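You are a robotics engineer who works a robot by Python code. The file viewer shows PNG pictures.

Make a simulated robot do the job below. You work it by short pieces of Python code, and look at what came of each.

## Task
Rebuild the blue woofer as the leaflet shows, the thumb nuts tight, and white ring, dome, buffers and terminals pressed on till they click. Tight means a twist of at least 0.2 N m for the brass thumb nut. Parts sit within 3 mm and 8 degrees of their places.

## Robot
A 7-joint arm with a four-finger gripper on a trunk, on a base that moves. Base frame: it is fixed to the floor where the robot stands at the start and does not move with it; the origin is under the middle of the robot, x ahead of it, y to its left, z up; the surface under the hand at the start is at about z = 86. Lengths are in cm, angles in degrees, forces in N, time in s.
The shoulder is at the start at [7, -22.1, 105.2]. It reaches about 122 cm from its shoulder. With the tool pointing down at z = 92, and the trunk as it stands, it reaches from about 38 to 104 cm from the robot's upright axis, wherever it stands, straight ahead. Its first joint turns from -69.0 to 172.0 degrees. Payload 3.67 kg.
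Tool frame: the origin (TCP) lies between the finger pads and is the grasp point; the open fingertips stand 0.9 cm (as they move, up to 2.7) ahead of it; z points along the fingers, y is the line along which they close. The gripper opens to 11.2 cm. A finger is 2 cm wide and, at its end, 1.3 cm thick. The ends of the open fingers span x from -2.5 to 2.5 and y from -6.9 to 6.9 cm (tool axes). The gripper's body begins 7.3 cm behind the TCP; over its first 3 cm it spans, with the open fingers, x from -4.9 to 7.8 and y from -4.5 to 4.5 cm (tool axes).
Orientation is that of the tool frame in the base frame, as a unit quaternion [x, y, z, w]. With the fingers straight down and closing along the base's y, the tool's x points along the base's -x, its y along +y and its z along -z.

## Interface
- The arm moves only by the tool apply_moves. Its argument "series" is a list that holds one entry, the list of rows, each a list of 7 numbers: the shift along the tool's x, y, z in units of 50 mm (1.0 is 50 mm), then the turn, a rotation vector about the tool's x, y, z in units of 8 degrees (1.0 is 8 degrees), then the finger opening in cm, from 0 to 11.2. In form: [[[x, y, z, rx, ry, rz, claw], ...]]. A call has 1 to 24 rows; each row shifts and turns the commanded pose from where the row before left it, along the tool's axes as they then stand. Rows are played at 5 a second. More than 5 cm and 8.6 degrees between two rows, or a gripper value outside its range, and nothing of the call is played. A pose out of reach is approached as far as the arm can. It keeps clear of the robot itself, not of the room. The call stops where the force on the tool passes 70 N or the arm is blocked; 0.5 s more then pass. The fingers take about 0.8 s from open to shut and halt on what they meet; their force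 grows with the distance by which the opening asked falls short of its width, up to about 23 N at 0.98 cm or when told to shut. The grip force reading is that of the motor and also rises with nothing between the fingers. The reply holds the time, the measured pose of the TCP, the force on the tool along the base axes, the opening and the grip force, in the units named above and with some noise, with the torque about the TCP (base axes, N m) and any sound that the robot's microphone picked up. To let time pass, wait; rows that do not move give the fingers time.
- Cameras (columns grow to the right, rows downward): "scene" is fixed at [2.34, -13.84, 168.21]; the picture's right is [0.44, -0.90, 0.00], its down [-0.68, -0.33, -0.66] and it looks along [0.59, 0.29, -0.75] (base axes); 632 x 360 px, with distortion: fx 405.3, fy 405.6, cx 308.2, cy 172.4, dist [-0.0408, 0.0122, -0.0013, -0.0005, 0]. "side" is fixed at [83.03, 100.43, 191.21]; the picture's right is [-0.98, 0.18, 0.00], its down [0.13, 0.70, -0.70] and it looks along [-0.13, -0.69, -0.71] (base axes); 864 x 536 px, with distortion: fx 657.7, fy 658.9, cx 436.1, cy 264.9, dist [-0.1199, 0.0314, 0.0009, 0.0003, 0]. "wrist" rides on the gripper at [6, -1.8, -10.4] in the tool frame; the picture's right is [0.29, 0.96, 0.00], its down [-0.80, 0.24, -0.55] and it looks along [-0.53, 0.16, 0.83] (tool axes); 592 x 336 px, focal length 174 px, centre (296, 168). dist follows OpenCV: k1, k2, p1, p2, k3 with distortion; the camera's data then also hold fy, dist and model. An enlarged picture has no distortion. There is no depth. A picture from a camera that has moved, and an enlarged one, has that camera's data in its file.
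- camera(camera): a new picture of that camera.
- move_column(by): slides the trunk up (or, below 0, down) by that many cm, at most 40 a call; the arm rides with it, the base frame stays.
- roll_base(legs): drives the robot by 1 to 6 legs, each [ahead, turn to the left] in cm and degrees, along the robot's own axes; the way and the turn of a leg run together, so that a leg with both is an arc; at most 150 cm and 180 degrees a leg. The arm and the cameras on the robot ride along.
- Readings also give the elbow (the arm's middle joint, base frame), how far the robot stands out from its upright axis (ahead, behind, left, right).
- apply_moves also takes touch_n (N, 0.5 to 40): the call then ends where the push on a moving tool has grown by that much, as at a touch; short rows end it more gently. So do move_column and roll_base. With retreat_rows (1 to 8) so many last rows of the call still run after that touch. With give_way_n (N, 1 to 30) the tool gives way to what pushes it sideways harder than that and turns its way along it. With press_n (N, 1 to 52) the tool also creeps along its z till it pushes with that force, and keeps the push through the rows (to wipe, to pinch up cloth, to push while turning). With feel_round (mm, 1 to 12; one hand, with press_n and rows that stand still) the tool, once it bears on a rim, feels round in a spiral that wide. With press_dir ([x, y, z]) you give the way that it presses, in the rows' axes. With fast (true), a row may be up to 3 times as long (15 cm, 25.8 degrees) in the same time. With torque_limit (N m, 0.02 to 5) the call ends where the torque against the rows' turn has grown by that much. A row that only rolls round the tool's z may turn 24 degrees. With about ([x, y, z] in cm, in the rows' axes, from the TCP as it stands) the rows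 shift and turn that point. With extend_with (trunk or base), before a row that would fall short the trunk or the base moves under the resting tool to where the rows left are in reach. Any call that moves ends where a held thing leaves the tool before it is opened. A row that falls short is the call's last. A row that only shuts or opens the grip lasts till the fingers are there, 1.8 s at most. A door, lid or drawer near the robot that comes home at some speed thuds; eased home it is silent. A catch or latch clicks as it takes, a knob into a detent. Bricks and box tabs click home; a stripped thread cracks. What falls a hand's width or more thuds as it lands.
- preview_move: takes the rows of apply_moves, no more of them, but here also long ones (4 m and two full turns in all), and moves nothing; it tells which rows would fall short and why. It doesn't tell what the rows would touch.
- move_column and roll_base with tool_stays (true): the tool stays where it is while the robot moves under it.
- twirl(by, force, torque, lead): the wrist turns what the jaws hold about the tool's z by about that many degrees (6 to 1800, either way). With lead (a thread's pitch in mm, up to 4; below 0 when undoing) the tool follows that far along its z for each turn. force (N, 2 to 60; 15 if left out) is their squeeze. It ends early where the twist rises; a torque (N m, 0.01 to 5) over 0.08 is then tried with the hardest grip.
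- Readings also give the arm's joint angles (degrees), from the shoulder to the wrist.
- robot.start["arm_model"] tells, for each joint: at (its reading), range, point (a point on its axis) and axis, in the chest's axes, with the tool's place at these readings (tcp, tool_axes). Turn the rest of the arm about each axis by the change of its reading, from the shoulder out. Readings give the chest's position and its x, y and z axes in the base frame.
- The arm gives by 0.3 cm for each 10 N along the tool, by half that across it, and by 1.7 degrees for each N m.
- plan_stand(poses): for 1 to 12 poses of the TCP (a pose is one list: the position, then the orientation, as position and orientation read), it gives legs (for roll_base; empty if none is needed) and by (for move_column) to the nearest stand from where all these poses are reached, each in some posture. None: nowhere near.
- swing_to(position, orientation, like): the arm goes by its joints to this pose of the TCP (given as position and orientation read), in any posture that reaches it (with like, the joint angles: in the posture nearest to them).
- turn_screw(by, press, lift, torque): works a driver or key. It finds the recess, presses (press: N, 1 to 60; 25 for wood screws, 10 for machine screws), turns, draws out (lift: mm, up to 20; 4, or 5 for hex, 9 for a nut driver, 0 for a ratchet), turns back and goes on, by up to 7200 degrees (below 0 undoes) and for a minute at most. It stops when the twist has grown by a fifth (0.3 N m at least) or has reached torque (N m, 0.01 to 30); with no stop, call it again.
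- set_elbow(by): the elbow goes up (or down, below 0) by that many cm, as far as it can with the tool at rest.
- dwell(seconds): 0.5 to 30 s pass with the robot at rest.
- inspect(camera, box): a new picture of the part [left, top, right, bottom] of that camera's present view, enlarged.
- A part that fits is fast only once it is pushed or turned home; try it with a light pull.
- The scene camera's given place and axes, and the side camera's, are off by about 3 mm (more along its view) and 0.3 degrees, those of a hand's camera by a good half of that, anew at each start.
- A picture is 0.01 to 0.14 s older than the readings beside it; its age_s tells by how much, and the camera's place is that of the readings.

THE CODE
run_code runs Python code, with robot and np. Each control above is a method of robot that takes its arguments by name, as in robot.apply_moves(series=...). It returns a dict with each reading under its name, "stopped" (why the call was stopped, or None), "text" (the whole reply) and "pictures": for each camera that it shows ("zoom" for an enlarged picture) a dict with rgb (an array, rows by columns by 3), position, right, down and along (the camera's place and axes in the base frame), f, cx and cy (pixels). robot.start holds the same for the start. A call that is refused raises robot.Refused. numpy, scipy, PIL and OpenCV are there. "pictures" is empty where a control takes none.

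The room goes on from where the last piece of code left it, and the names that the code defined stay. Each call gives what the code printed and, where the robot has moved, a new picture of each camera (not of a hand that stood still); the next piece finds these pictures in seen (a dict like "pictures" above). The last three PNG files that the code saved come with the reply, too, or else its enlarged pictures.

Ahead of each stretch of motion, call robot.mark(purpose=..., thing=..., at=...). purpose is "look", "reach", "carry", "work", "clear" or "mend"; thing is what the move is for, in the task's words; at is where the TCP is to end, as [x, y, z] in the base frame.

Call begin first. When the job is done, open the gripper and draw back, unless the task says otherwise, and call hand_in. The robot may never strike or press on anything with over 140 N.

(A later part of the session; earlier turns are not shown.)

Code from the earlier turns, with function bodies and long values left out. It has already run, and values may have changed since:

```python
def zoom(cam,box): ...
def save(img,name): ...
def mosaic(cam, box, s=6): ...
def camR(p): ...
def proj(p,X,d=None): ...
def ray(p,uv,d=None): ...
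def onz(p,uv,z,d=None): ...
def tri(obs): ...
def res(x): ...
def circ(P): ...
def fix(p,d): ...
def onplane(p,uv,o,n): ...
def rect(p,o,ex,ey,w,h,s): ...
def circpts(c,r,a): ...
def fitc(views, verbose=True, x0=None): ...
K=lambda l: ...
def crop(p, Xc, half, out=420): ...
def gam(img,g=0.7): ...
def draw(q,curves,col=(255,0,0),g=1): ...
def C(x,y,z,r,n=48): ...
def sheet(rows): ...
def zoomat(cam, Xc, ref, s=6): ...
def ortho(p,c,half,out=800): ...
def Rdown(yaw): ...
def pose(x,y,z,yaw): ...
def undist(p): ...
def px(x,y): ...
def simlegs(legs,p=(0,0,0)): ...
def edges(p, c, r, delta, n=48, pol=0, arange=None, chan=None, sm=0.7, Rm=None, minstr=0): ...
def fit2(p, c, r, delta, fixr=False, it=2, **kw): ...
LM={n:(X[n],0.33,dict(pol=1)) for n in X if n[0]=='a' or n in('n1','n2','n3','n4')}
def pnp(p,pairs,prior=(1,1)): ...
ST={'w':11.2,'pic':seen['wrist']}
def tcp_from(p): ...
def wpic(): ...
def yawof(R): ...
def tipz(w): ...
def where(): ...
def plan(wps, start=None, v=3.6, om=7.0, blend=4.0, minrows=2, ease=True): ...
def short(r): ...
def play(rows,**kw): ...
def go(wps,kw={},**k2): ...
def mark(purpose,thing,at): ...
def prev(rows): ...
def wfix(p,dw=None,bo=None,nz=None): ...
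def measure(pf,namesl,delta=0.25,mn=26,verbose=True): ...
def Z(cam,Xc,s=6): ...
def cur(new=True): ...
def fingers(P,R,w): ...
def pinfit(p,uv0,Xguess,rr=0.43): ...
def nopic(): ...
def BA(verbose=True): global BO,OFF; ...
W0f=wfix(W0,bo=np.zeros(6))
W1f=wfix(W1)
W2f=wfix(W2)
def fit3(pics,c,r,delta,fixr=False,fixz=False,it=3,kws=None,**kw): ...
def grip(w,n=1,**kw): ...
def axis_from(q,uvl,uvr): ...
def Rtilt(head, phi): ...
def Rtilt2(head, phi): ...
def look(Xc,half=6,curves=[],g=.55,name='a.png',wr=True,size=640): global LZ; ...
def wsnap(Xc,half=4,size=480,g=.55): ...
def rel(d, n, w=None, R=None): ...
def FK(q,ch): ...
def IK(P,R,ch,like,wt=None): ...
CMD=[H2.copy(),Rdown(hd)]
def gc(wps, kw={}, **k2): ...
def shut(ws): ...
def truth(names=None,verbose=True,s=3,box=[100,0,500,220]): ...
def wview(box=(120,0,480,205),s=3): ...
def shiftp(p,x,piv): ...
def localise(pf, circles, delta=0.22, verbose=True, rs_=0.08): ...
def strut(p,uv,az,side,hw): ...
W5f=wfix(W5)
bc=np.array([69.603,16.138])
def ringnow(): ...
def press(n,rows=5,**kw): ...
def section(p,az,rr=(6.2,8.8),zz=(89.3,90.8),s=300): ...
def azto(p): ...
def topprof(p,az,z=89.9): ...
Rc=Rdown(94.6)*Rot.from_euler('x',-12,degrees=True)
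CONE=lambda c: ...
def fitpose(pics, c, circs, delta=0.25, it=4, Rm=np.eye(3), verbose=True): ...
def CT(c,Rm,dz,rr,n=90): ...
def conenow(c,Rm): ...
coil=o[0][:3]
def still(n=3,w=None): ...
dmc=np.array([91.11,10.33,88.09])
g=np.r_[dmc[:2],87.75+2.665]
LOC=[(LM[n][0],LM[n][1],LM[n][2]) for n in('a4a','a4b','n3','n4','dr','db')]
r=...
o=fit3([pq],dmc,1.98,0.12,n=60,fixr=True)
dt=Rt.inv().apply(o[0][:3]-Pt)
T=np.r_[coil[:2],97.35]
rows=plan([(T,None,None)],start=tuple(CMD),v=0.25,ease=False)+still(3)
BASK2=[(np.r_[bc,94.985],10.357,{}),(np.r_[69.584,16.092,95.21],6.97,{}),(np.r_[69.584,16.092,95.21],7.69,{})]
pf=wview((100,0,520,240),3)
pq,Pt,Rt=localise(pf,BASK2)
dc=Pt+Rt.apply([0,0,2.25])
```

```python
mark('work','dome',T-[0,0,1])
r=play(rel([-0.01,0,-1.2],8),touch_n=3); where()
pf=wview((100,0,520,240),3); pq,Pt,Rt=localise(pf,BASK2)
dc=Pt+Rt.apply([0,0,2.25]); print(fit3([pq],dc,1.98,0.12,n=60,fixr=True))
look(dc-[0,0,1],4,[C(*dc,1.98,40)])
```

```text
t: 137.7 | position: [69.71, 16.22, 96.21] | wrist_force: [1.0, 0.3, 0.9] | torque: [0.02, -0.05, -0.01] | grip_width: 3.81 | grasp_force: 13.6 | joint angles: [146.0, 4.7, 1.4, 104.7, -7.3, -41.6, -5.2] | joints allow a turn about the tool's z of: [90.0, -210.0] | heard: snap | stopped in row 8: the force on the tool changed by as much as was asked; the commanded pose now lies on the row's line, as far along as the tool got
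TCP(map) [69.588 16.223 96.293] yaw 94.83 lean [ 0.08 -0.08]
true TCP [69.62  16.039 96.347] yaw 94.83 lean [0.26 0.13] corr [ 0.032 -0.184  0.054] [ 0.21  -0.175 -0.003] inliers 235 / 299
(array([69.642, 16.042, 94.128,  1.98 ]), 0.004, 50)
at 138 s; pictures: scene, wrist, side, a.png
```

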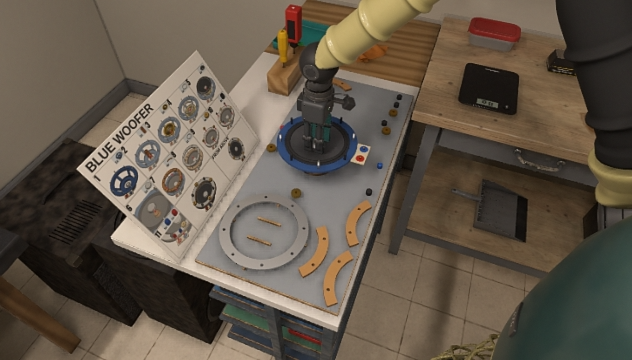

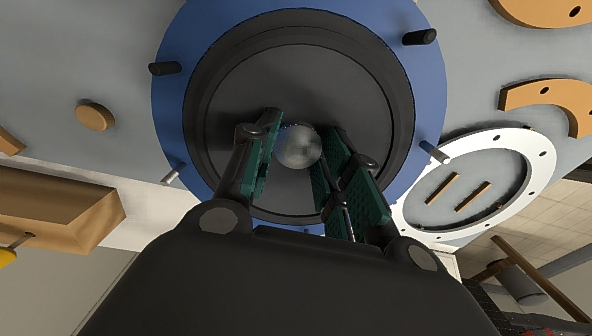

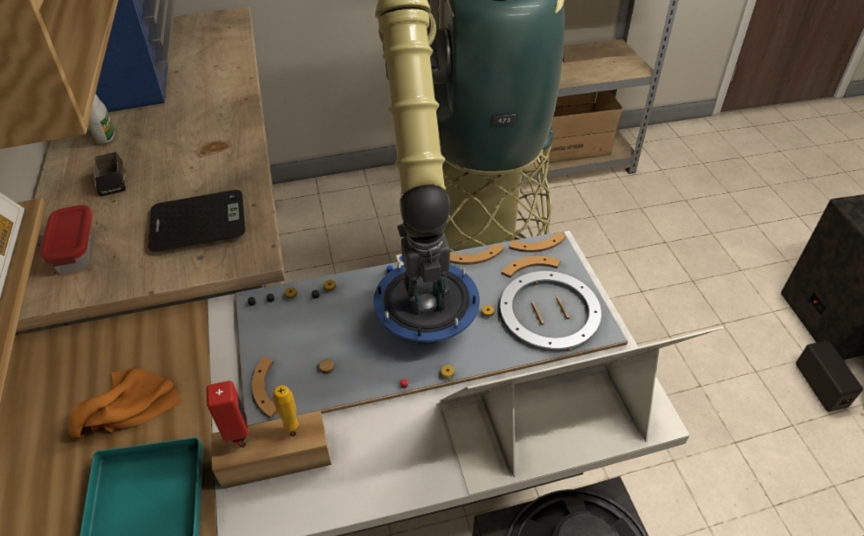

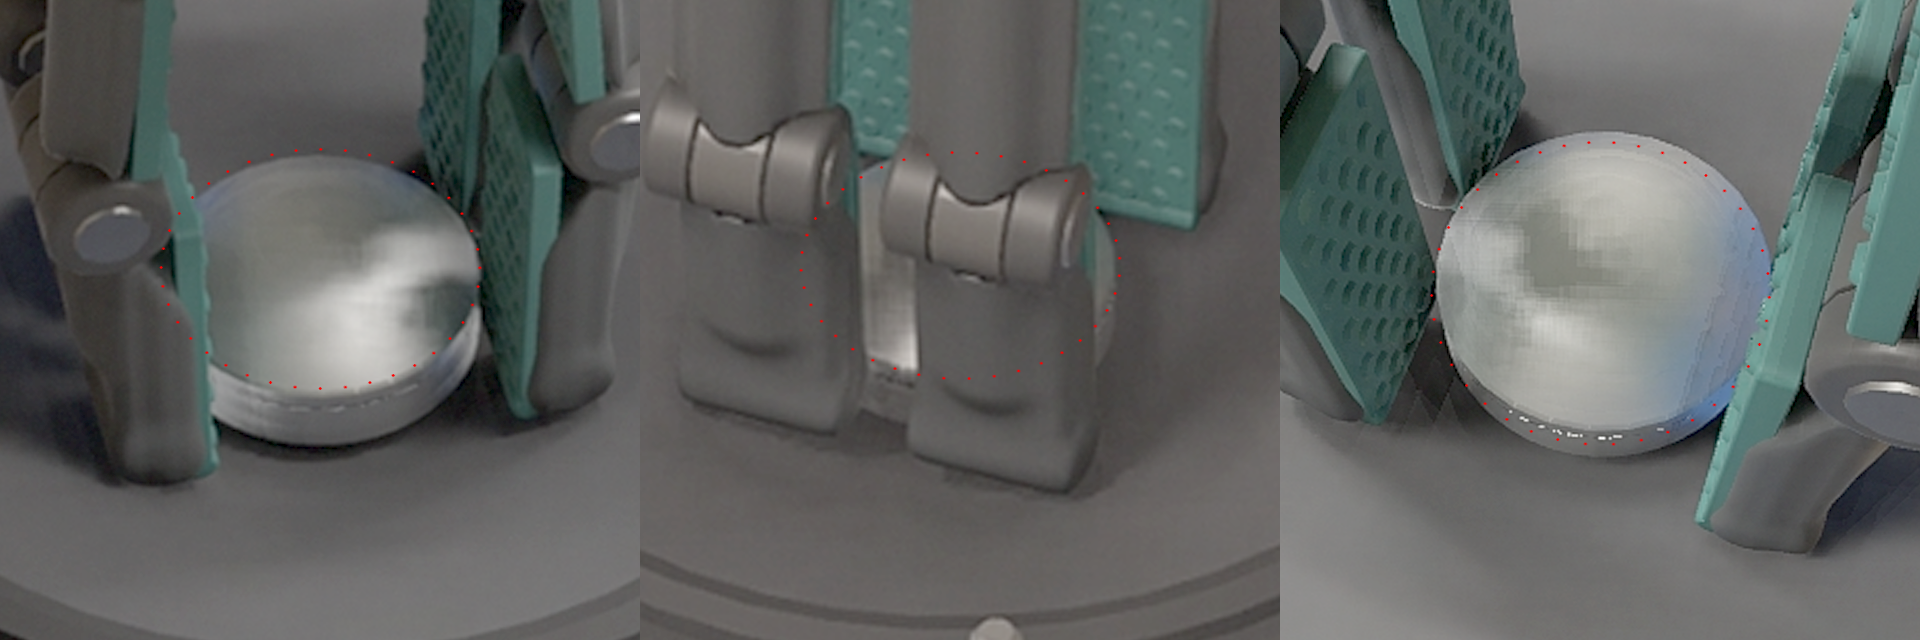

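```python
def U(az): return np.array([np.cos(np.radians(az)),np.sin(np.radians(az)),0])
ARC={}
for i,az0 in ((1,94.6),(2,94.6),(3,-85.4),(4,4.6)):
    a,b=LM['a%da'%i][0],LM['a%db'%i][0]; t=(b-a)[:2]; n=np.array([t[1],-t[0],0])/np.linalg.norm(t)
    if n@U(az0)<0: n=-n
    az=np.degrees(np.arctan2(n[1],n[0])); Cc=(a+b)/2-8.546*n; ARC[i]=(Cc,az)
    pics=[W1f,W2f,W5f,W0f]; res_=[]
    for rr in (7.97,10.37):
        d=[]
        for p in pics:
            uv,st,_=edges(p,Cc,rr,0.15,n=40,arange=(az-35,az+35),minstr=5)
            if len(uv)>10: Q=onz(p,uv,Cc[2]); d.append(np.median(np.hypot(*(Q[:,:2]-Cc[:2]).T)).round(2))
        res_.append(d)
    print(i,Cc,az.round(2),np.linalg.norm(t).round(3),res_)
rc=np.mean([LM['h%d'%i][0] for i in range(8)],0); print('ring',rc,[np.degrees(np.arctan2(*(LM['h%d'%i][0]-rc)[1::-1])).round(1) for i in range(8)])
def foot(P,R,w):
    out=[]
    for sy in(1,-1):
        for x0,x1 in((0.5,2.5),(-2.5,-0.5)):
            cs=np.array([[x0,sy*w/2,0],[x1,sy*w/2,0],[x1,sy*(w/2+1.35),0],[x0,sy*(w/2+1.35),0],[x0,sy*w/2,0]])
            out.append(np.vstack([P+R.apply(np.linspace(cs[j],cs[j+1],14)) for j in range(4)]))
    return out
q=dict(position=np.array([47,5,1088.0]),right=np.array([1.,0,0]),down=np.array([0,-1.,0]),along=np.array([0,0,-1.]),f=45000,cx=700,cy=500)
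q['rgb']=rect(W1f,np.array([47-700/45,5+500/45,88.0]),np.array([1.,0,0]),np.array([0,-1.,0]),1400/45,1000/45,45)
cur_=[]
for i in(1,2,3): cur_+=foot(ARC[i][0]+8.98*U(ARC[i][1]),Rdown(ARC[i][1]+90),3.6)
save(draw(q,cur_),'a.png')
```

```text
1 [56.392 -8.899 88.003] 94.55 7.1 [[np.float64(8.01), np.float64(7.91), np.float64(7.93), np.float64(7.92)], [np.float64(10.3), np.float64(10.25), np.float64(10.23), np.float64(10.23)]]
2 [ 41.287 -10.099  88.001] 94.58 7.1 [[np.float64(8.01), np.float64(7.89)], [np.float64(10.3), np.float64(10.26)]]
3 [43.761 12.28  88.001] -85.44 7.097 [[np.float64(7.9), np.float64(7.98), np.float64(8.0), np.float64(7.97)], [np.float64(10.29), np.float64(10.31), np.float64(10.27)]]
4 [94.481 25.583 87.999] 4.44 7.1 [[np.float64(7.91), np.float64(7.95), np.float64(8.05), np.float64(7.86)], [np.float64(10.24), np.float64(10.25), np.float64(10.35)]]
ring [43.982 17.606 88.501] [np.float64(-18.0), np.float64(27.0), np.float64(72.0), np.float64(117.0), np.float64(162.1), np.float64(-153.0), np.float64(-107.9), np.float64(-63.0)]
at 138 s; pictures: a.png
```

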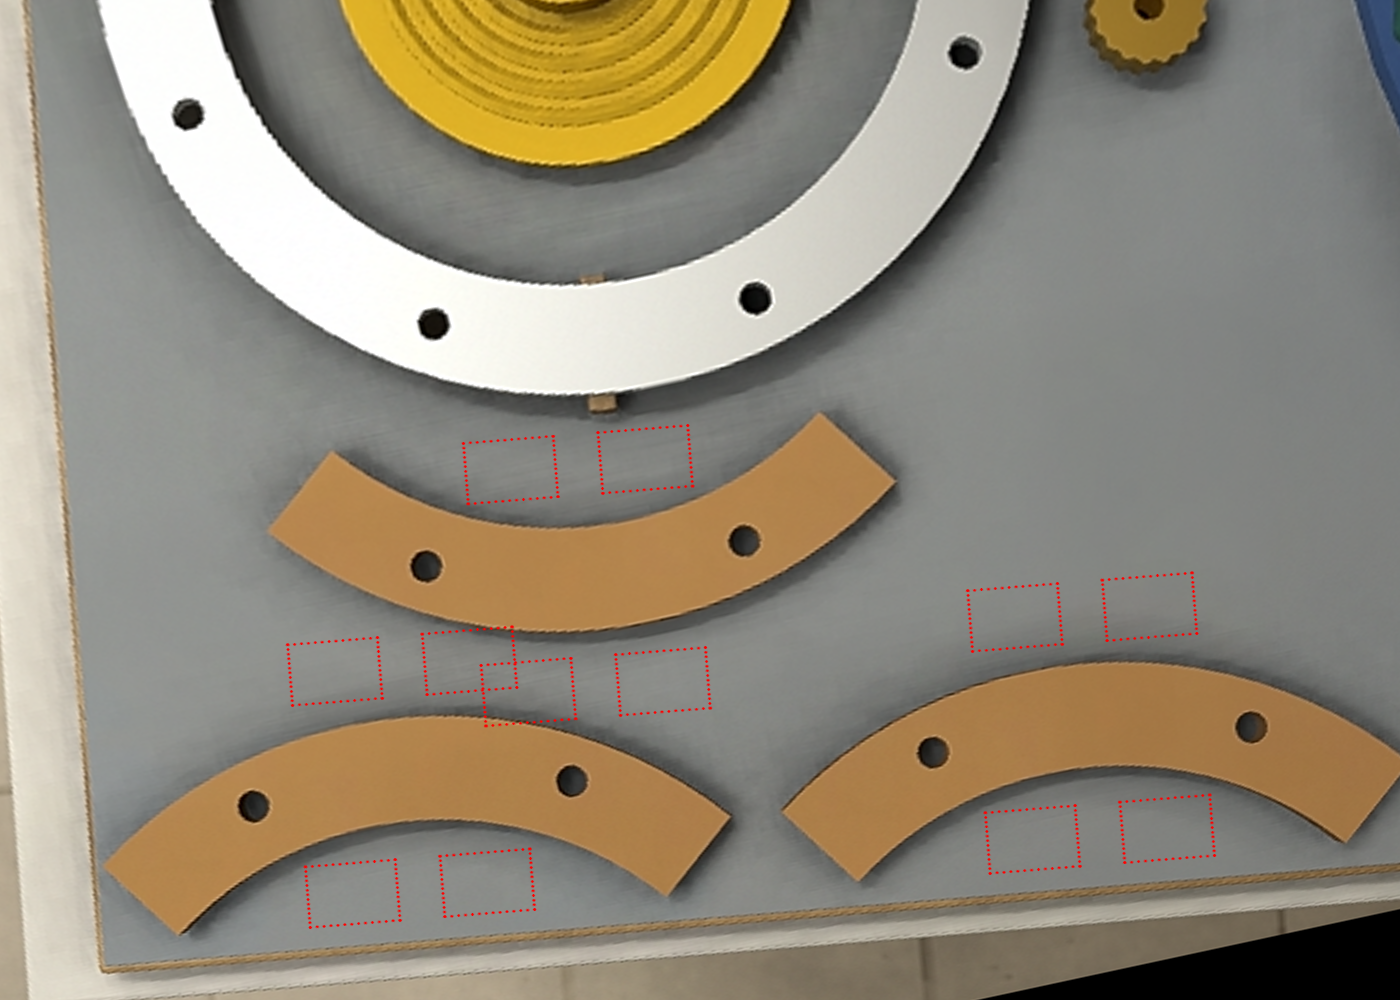

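```python
ZA=88.0
mark('clear','dome',np.r_[bc,102])
shut([4.1]); CMD[0]=np.array([69.64,16.13,96.3])
def HOLES(nms): return [(LM[n][0],LM[n][1],LM[n][2]) for n in nms]
def approach(g,yaw,w,via,thing,hover=1.2,v=3.2,touch=None):
    mark('reach',thing,g)
    gc(via+[(g+[0,0,5],yaw,w),(g+[0,0,hover],None,w)],v=v,blend=2.5)
    rows=plan([(g,None,w)],start=tuple(CMD),v=0.35,ease=False)
    r=play(rows+still(1),**({} if touch is None else dict(touch_n=touch))); CMD[0]=np.array(g,float); wpic(); return r
Cc,az=ARC[4]; g=Cc+8.91*U(az); g[2]=ZA-0.42+2.68
approach(g,az+90,3.7,[(CMD[0]+[0,0,0.6],None,4.5),(CMD[0]+[0,0,6],None,4.5),((88,21.5,102),None,4.0)],'cork arc')
pf=wview((100,0,520,240),3); pq,Pt,Rt=localise(pf,HOLES(['a4a','a4b','n2','n3','n4'])+[(Cc,7.95,dict(arange=(az-38,az+38)))]); print('err',Pt-g)
save(draw(crop(pq,g-[0,0,2.3],6,900),fingers(Pt,Rt,3.7)+[C(*LM[n][0],.35,12) for n in('a4a','a4b')],g=.6),'b.png')
look(g-[0,0,2.3],5,fingers(Pt,Rt,3.7),wr=False)
```

```text
t: 138.3 | position: [69.67, 16.19, 96.24] | wrist_force: [0.7, 0.2, 1.7] | mean force: [0.2, -0.23, 2.74] | torque: [0.02, -0.03, 0.04] | grip_width: 4.14 | grasp_force: 0.7 | joint angles: [146.0, 4.7, 1.4, 104.7, -7.3, -41.6, -5.2] | joints allow a turn about the tool's z of: [90.0, -210.0]
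t: 142.3 | position: [103.46, 26.43, 91.67] | wrist_force: [0.2, 0.1, -0.3] | torque: [-0.01, -0.03, -0.02] | grip_width: 3.71 | grasp_force: 0.0 | joint angles: [128.2, 25.3, -5.6, 68.5, -12.9, -56.6, -25.4] | joints allow a turn about the tool's z of: [230.0, -170.0]
t: 143.7 | position: [103.55, 26.3, 90.16] | wrist_force: [-0.2, 0.7, 0.5] | torque: [0.0, 0.0, -0.01] | grip_width: 3.71 | grasp_force: 0.1 | joint angles: [127.2, 25.5, -5.5, 68.8, -12.8, -55.4, -25.4] | joints allow a turn about the tool's z of: [230.0, -170.0]
true TCP [103.454  26.239  90.153] yaw 94.43 lean [0.1  0.18] corr [-0.045 -0.067  0.032] [ 0.016 -0.005  0.014] inliers 197 / 198
err [ 0.09  -0.034 -0.107]
at 144 s; pictures: scene, wrist, side, b.png, a.png
```

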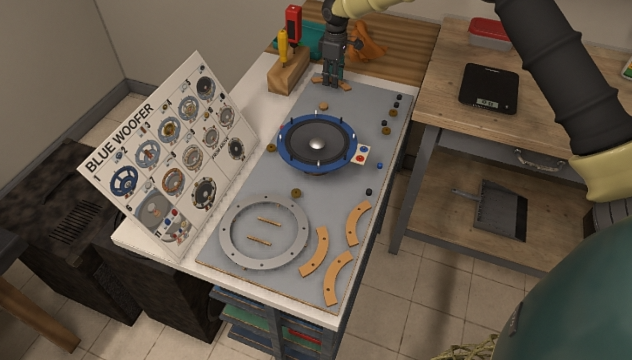

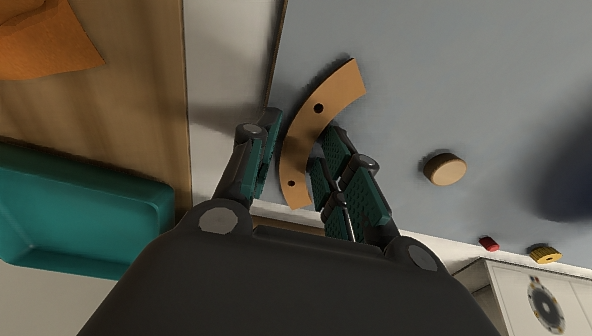

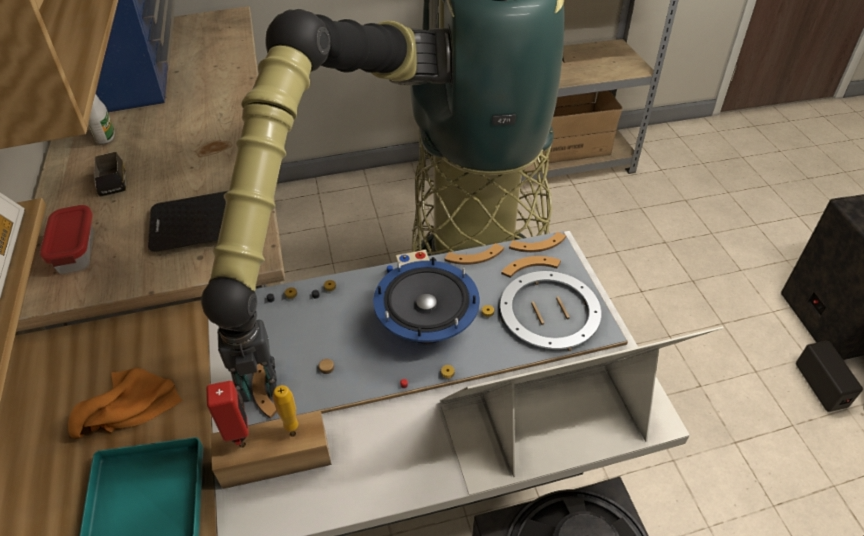

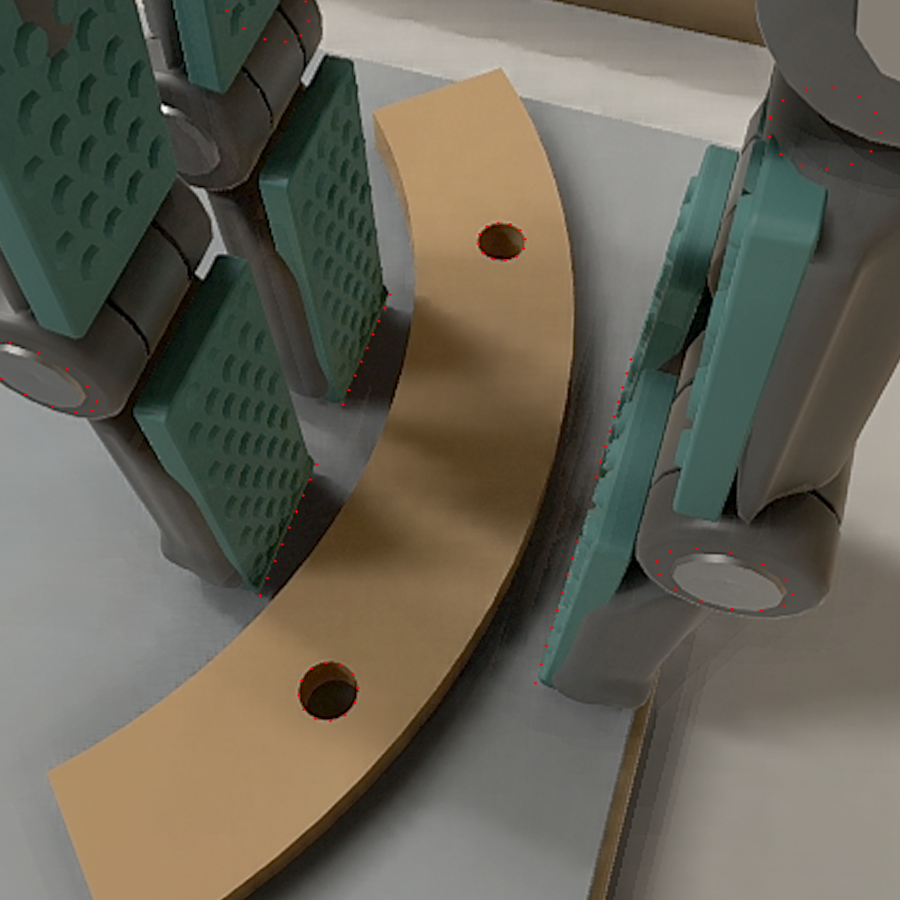

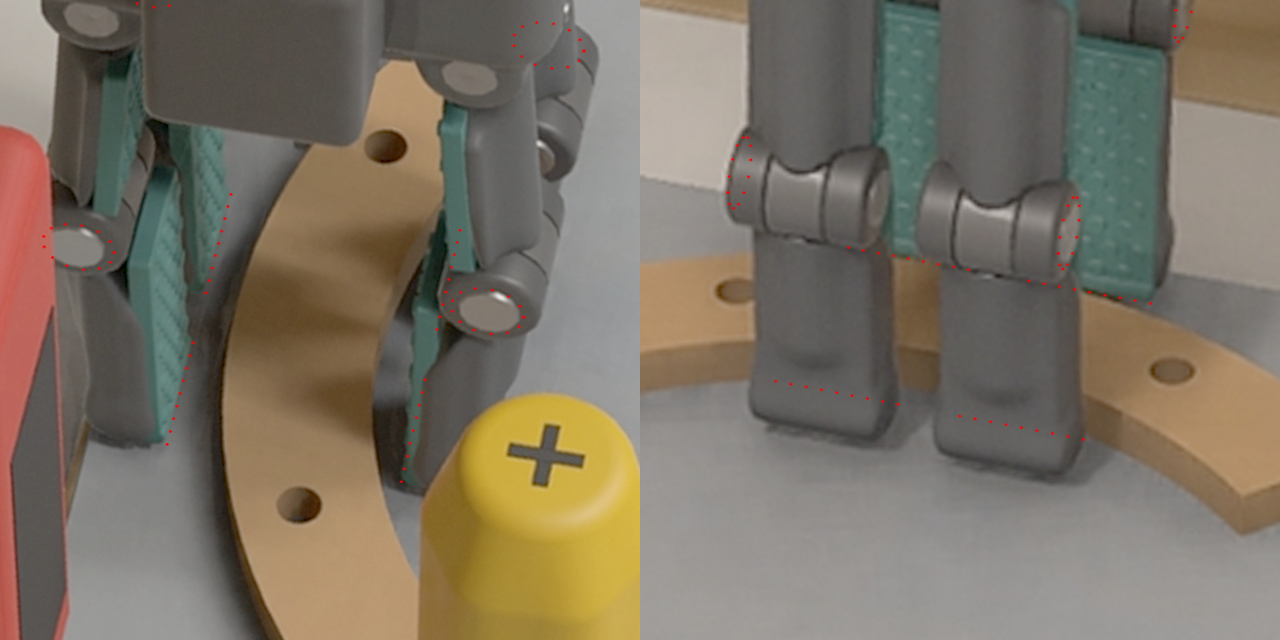

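```python
AZ0=-17.95; RB=9.27
def stud(az,z): return np.r_[bc,z]+RB*U(az)
def holes_in_tool(guess):
    # guess: list of tool-frame points; uses only the wrist picture
    P,R=cur(); out=[]
    for gq in guess:
        c=P+R.apply(gq); p=Z('wrist',c,5); o=fit3([p],c,0.35,0.2,n=48,pol=1,fixr=True,fixz=True)
        o2=fit3([p],o[0][:3],0.35,0.08,n=48,pol=1,fixr=True)
        out.append((R.inv().apply(o[0][:3]-P),o[2])); print('hole',out[-1],'free z',R.inv().apply(o2[0][:3]-P))
    return out
gc([(g+[-0.04,0,0.06],None,3.15)],v=0.2,minrows=2,ease=False)
r=shut([2.8,2.45,2.05]); where()
pf=wview((100,0,520,240),3); pq,Pt,Rt=localise(pf,HOLES(['a4a','a4b','n2','n3','n4']))
dz=Pt[2]-ZA; print('depth',tipz(r['grip_width'])-dz)
hs=holes_in_tool([(3.55,0.37,dz),(-3.55,0.37,dz)])
look(g-[0,0,2.3],5,[C(*LM[n][0],.35,12) for n in('a4a','a4b')])
```

```text
t: 144.4 | position: [103.42, 26.46, 90.13] | wrist_force: [0.2, -0.9, 0.0] | torque: [0.0, -0.05, 0.01] | grip_width: 3.17 | grasp_force: 0.1 | joint angles: [127.2, 25.4, -5.4, 68.7, -12.8, -55.5, -25.4] | joints allow a turn about the tool's z of: [230.0, -170.0]
t: 145.5 | position: [103.42, 26.44, 90.16] | wrist_force: [-1.1, -1.0, 0.4] | mean force: [0.2, -0.07, 0.15] | torque: [-0.02, 0.0, 0.04] | grip_width: 2.69 | grasp_force: 12.4 | joint angles: [127.2, 25.5, -5.4, 68.7, -12.8, -55.6, -25.5] | joints allow a turn about the tool's z of: [230.0, -170.0]
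TCP(map) [103.386  26.309  90.242] yaw 94.47 lean [-0.01  0.14]
true TCP [103.291  26.257  90.234] yaw 94.47 lean [-0.    0.15] corr [-0.095 -0.052 -0.008] [ 0.01  -0.002  0.001] inliers 47 / 48
depth 0.44299397520601946
hole (array([3.529, 0.298, 2.234]), 50) free z [3.544 0.286 2.164]
hole (array([-3.539,  0.295,  2.234]), 50) free z [-3.546  0.296  2.243]
at 145 s; pictures: scene, wrist, side, a.png
```

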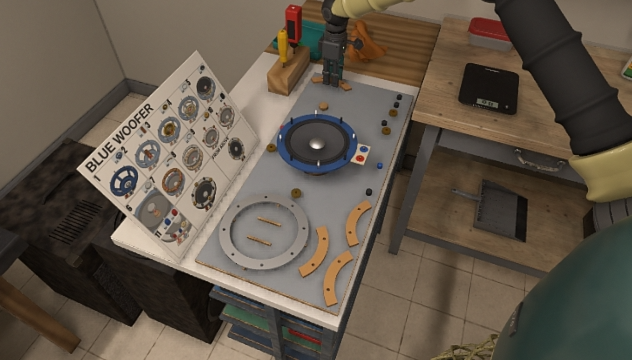

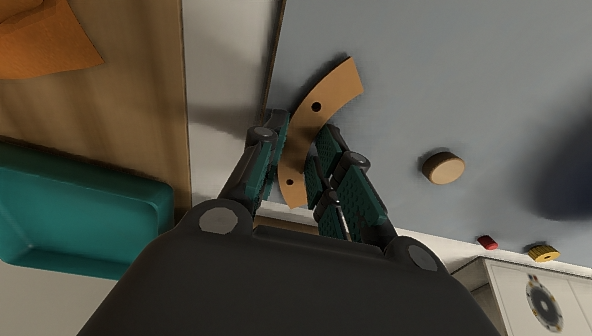

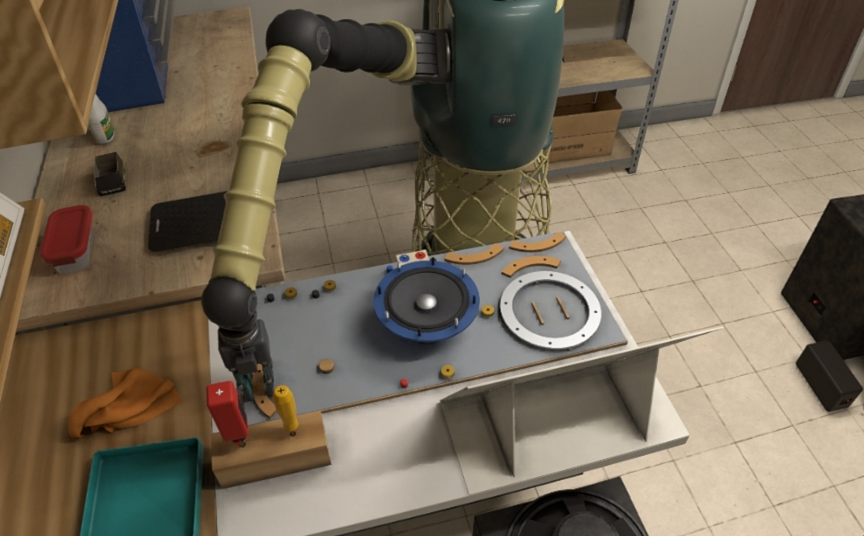

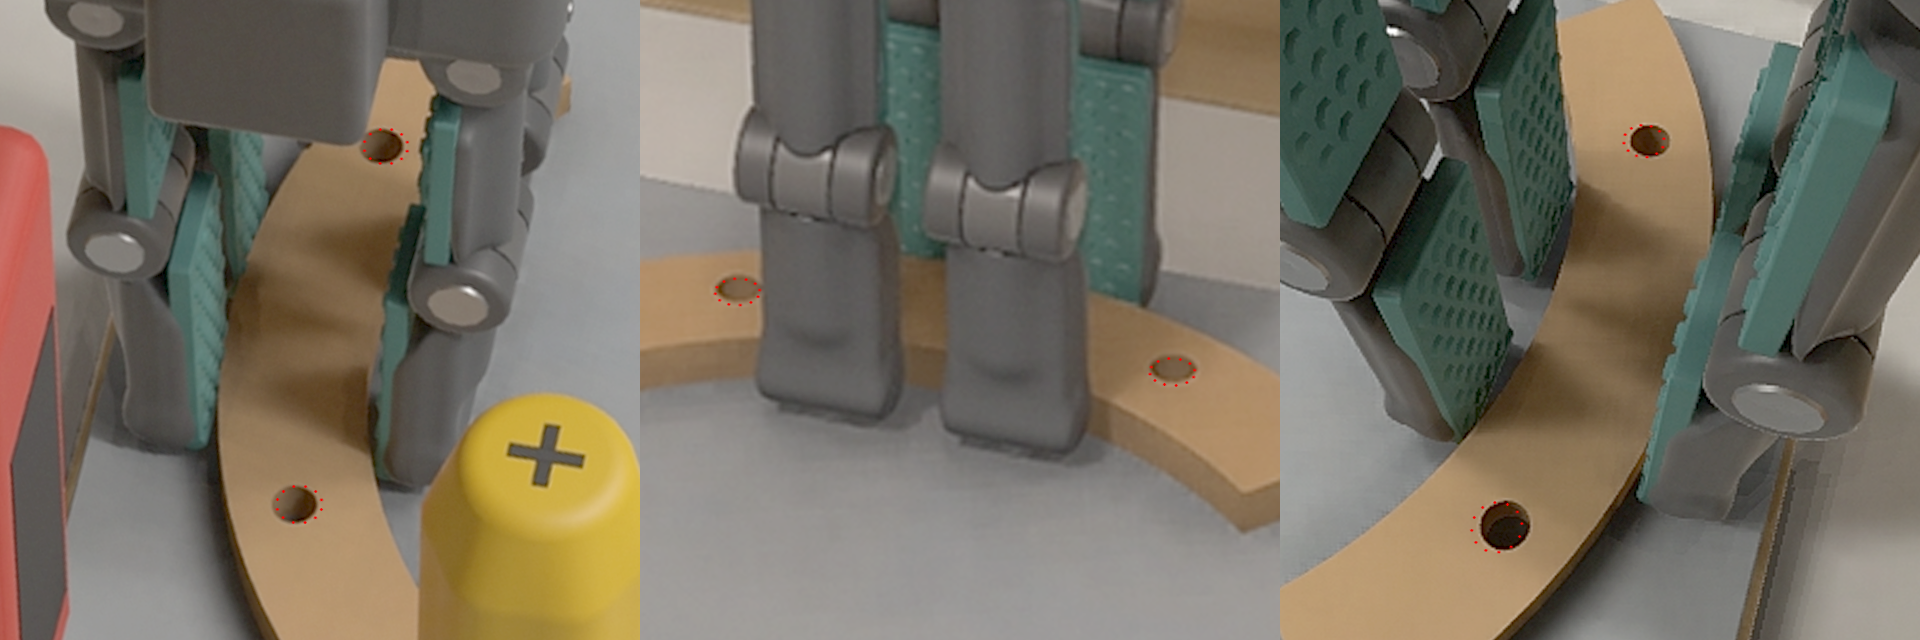

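```python
def carry(T,yaw,via,thing,v=3.0,pre=0.9,wait=3):
    mark('carry',thing,T)
    gc(via+[(T+[0,0,pre],yaw,None)],v=v,blend=2.5)
    rows=plan([(T,None,None)],start=tuple(CMD),v=0.25,ease=False)+still(wait); r=play(rows); CMD[0]=np.array(T,float); wpic(); return r
def arc_target(az,hs,sgn):
    # sgn=+1: tool -y outward (yaw=az+90)
    h=(hs[0][0]+hs[1][0])/2; d=hs[0][0]-hs[1][0]
    dyaw=np.degrees(np.arctan2(d[1],d[0]))   # tool z is down, so a turn in the tool frame counts negative
    yaw=az+90*sgn+dyaw; Rr=Rdown(yaw)
    T=np.r_[bc,0]+RB*np.cos(np.radians(22.5))*U(az)-Rr.apply(h); T[2]=97.37+0.3+0.87+h[2]
    return T,yaw,h
T,yaw,h=arc_target(AZ0+22.5,hs,1); print(T,yaw)
CMD[0]=np.array([103.35,26.26,90.25])
carry(T,yaw,[(CMD[0]+[0,0,6],None,None),((94,22,102.3),None,None),(T+[1.5,0,1.6],None,None)],'cork arc')
def check_arc(az,hs):
    pf=wview((100,0,520,240),3); pq,Pt,Rt=localise(pf,BASK2); 
    Hs=[Pt+Rt.apply(x[0]) for x in hs]; S=[stud(az+s*22.5,0) for s in(-1,1)]
    errs=[min([(Hh-Sx)[:2] for Sx in S],key=np.linalg.norm) for Hh in Hs]; print('hole - stud',errs)
    c=np.mean(Hs,0); look(c-[0,0,1],6,[C(*Hh,.35,12) for Hh in Hs]+[C(*Sx[:2],z,.3,12) for Sx in S for z in(94.985,96.7)])
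    return np.mean(errs,0),Pt
e,Pt=check_arc(AZ0+22.5,hs)
```

```text
[ 78.436  16.836 100.774] 94.58091797213156
t: 148.7 | position: [78.5, 16.91, 101.77] | wrist_force: [-0.1, 0.4, -0.3] | torque: [0.03, -0.04, 0.02] | grip_width: 2.69 | grasp_force: 12.6 | joint angles: [148.8, 10.3, -3.0, 100.0, -9.6, -48.4, -10.4] | joints allow a turn about the tool's z of: [130.0, -200.0]
t: 150.2 | position: [78.69, 16.88, 100.72] | wrist_force: [-0.1, -1.1, -0.4] | mean force: [-0.23, 0.06, -0.32] | torque: [0.0, -0.02, 0.03] | grip_width: 2.69 | grasp_force: 13.6 | joint angles: [148.3, 10.4, -3.1, 100.3, -9.6, -47.5, -10.5] | joints allow a turn about the tool's z of: [130.0, -200.0]
true TCP [ 78.54   16.738 100.859] yaw 94.43 lean [0.   0.21] corr [ 0.023 -0.025  0.087] [ 0.059 -0.035  0.001] inliers 224 / 288
hole - stud [array([ 0.093, -0.077]), array([ 0.114, -0.102])]
at 150 s; pictures: scene, wrist, side, a.png
```

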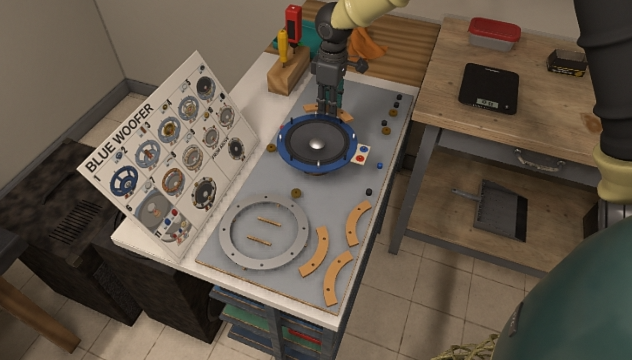

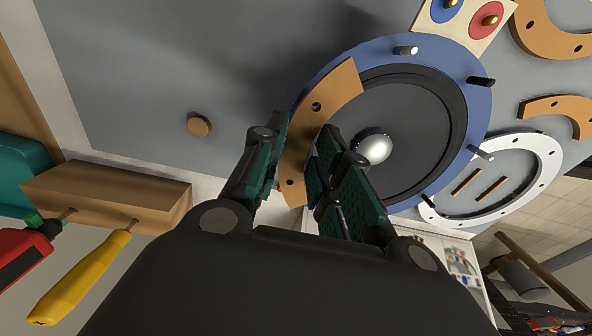

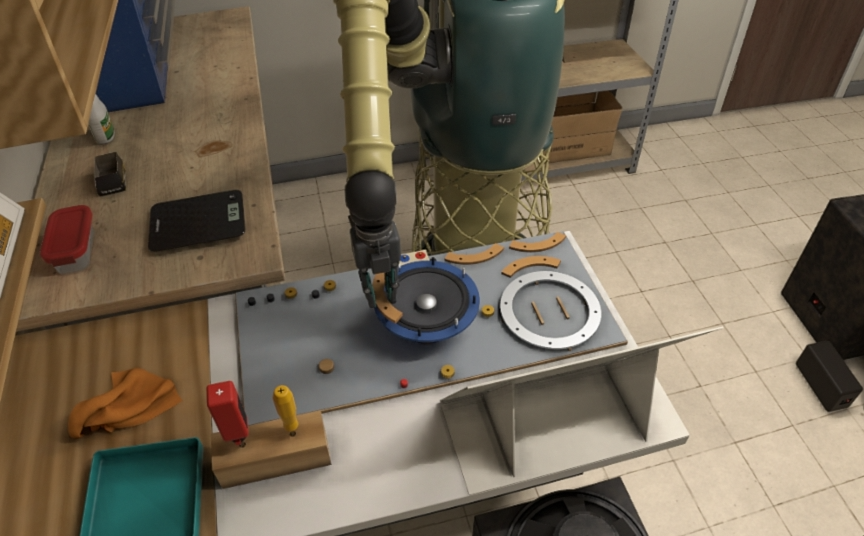

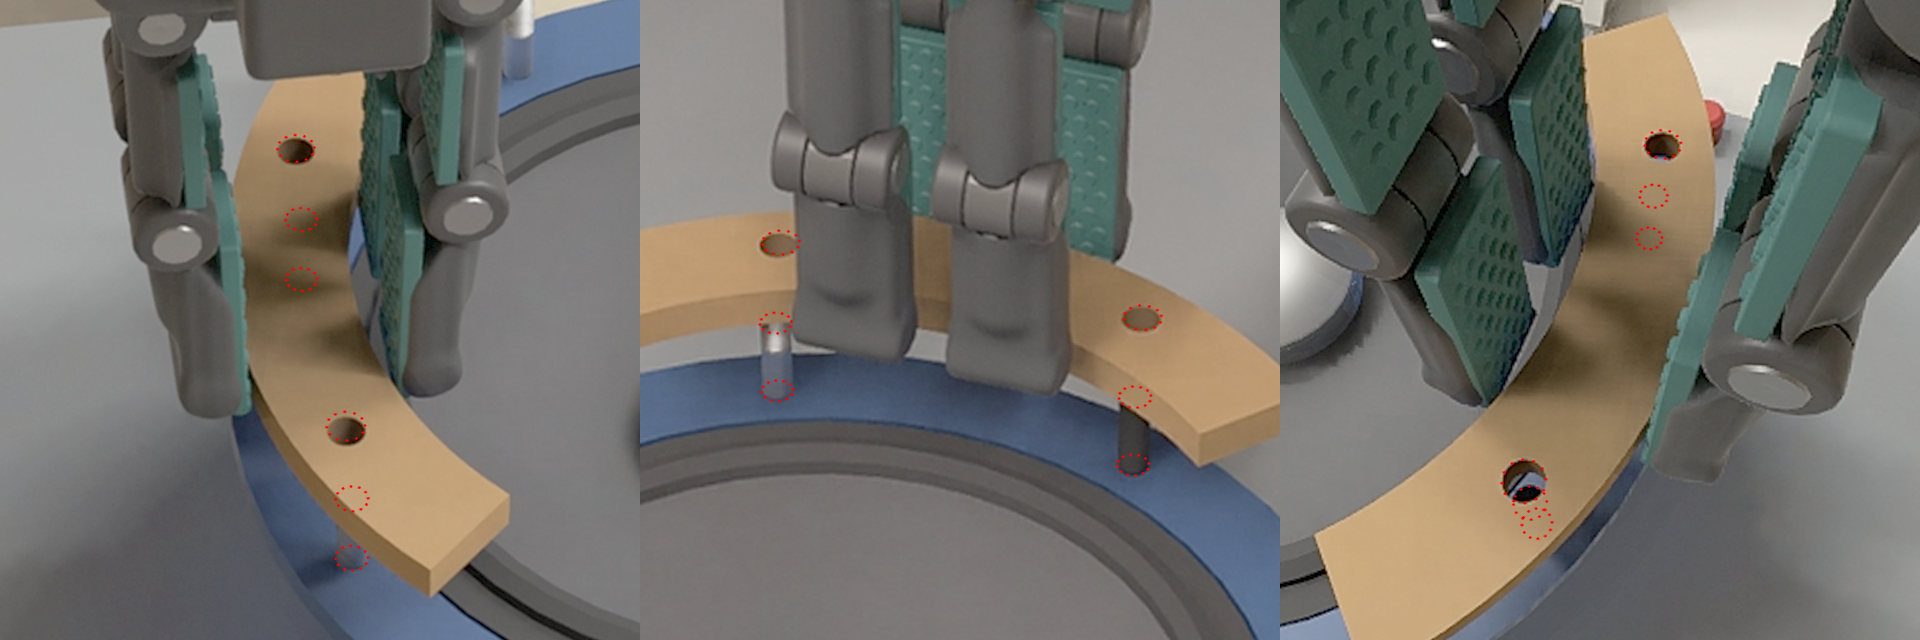

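```python
def lower(e,dist,gain=0.8,touch=5,step=0.25):
    rows=rel([-gain*e[0],-gain*e[1],-0.05],1)+rel([0,0,-(dist-0.05)],int(np.ceil(dist/step)))
    return play(rows,touch_n=touch)
def arcnow(az,hs):
    wpic(); pf=wview((100,0,520,240),3); pq,Pt,Rt=localise(pf,BASK2); Hs=[Pt+Rt.apply(x[0]) for x in hs]; print('arc top',np.mean(Hs,0)[2])
    S=[stud(az+s*22.5,0) for s in(-1,1)]; errs=[min([(Hh-Sx)[:2] for Sx in S],key=np.linalg.norm) for Hh in Hs]; print('hole - stud',errs)
    look(np.mean(Hs,0),6,[C(*Hh,.35,12) for Hh in Hs]); return np.mean(errs,0),Pt
mark('carry','cork arc',T-[0,0,2.7])
r=lower(e,3.05); e,Pt=arcnow(AZ0+22.5,hs)
```

```text
t: 151.7 | position: [78.44, 16.96, 100.38] | wrist_force: [-0.7, -1.0, 1.4] | torque: [0.02, 0.0, 0.0] | grip_width: 2.69 | grasp_force: 12.8 | joint angles: [147.9, 10.3, -3.0, 100.3, -9.6, -47.2, -10.4] | joints allow a turn about the tool's z of: [130.0, -200.0] | stopped in row 5: the force on the tool changed by as much as was asked; the commanded pose now lies on the row's line, as far along as the tool got
true TCP [ 78.346  16.882 100.482] yaw 94.51 lean [0.03 0.21] corr [ 0.016 -0.071 -0.036] [ 0.104 -0.061  0.003] inliers 233 / 281
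arc top 98.24721724488825
hole - stud [array([-0.094,  0.067]), array([-0.083,  0.042])]
at 152 s; pictures: scene, wrist, side, a.png
```

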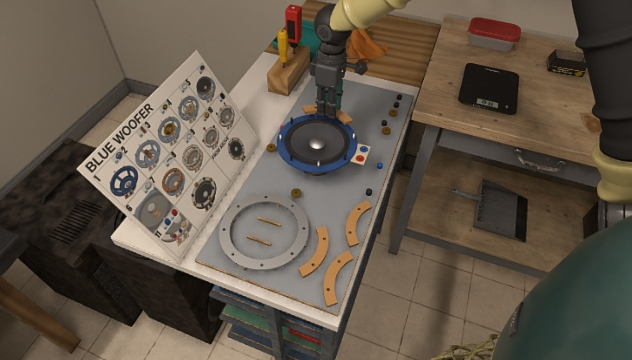

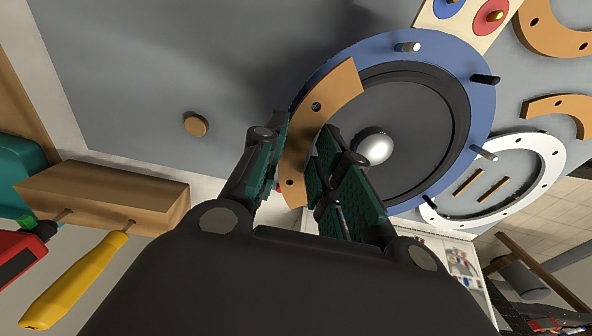

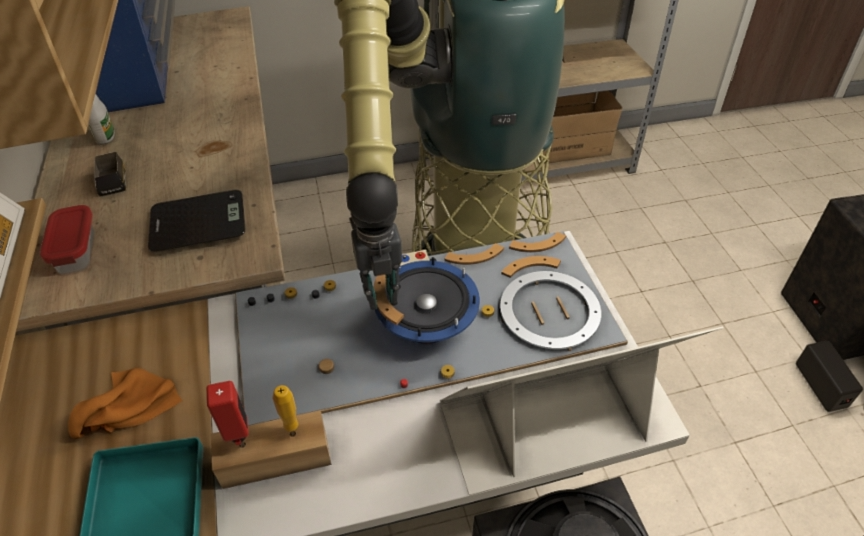

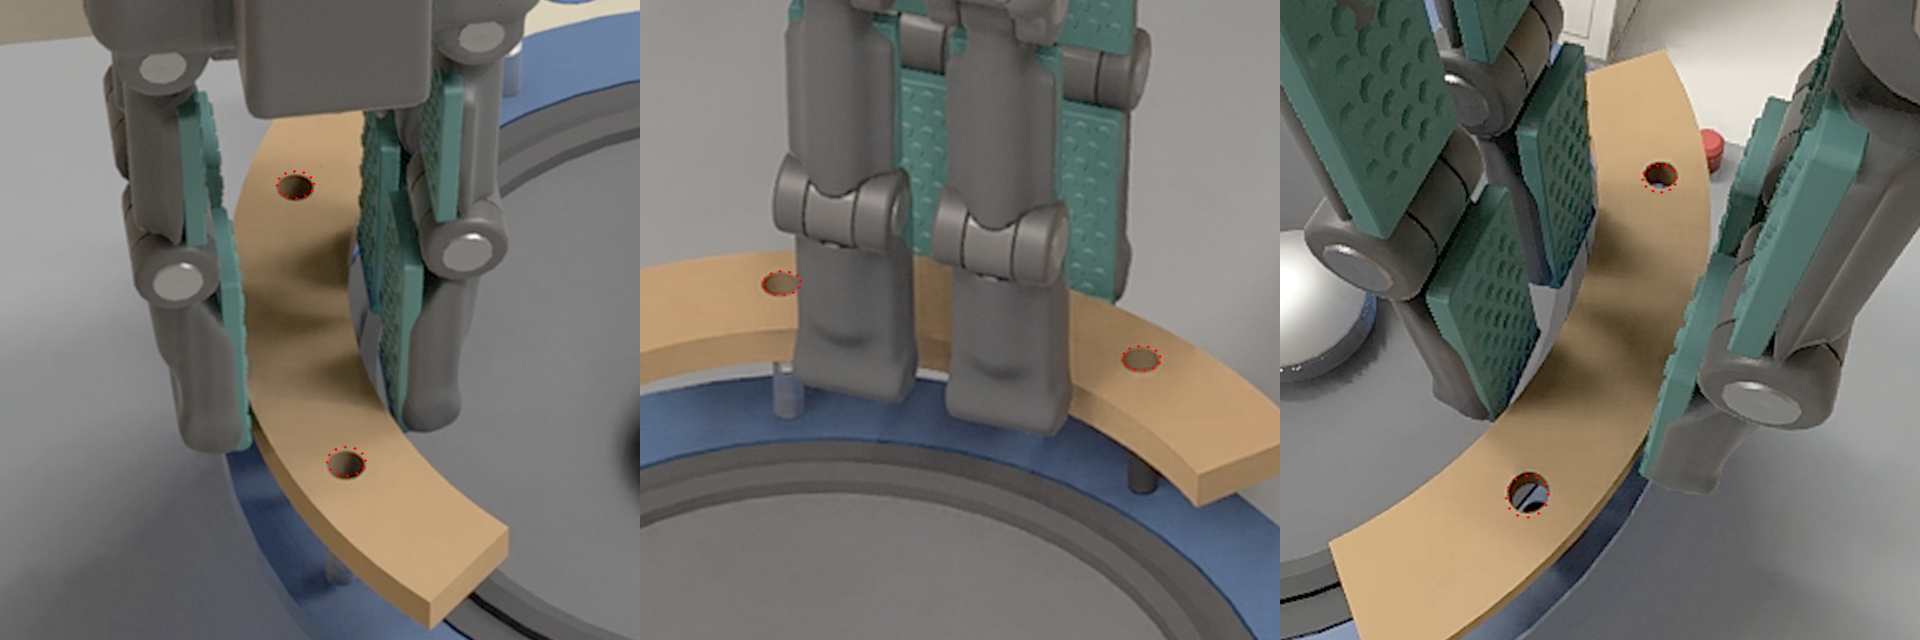

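```python
play(rel([0.06,-0.04,0],1,w=1.6))
r=press(6,4,feel_round=2); e,Pt=arcnow(AZ0+22.5,hs)
```

```text
t: 152.4 | position: [78.46, 16.99, 100.41] | wrist_force: [0.5, -0.2, 0.4] | torque: [0.06, -0.02, 0.02] | grip_width: 2.69 | grasp_force: 22.3 | joint angles: [147.9, 10.3, -3.0, 100.2, -9.6, -47.2, -10.4] | joints allow a turn about the tool's z of: [130.0, -200.0]
t: 156.7 | position: [78.56, 16.93, 97.96] | wrist_force: [0.3, -1.0, 1.0] | mean force: [0.2, -0.52, 1.93] | torque: [-0.01, -0.03, -0.01] | grip_width: 2.69 | grasp_force: 22.3 | joint angles: [146.2, 10.8, -2.9, 100.6, -9.7, -45.4, -10.8] | joints allow a turn about the tool's z of: [140.0, -200.0] | the tool went since the first touch: [0.02, 0.0, -2.27] | stopped in row 4: it sank and bears again, or is held from two sides; the commanded pose is now the measured one
true TCP [78.4   16.9   98.224] yaw 94.79 lean [-0.37 -0.32] corr [-0.025 -0.075  0.157] [-0.175 -0.029  0.   ] inliers 202 / 283
arc top 95.99149665277554
hole - stud [array([-0.04 ,  0.065]), array([-0.063,  0.037])]
at 157 s; pictures: scene, wrist, side, a.png
```

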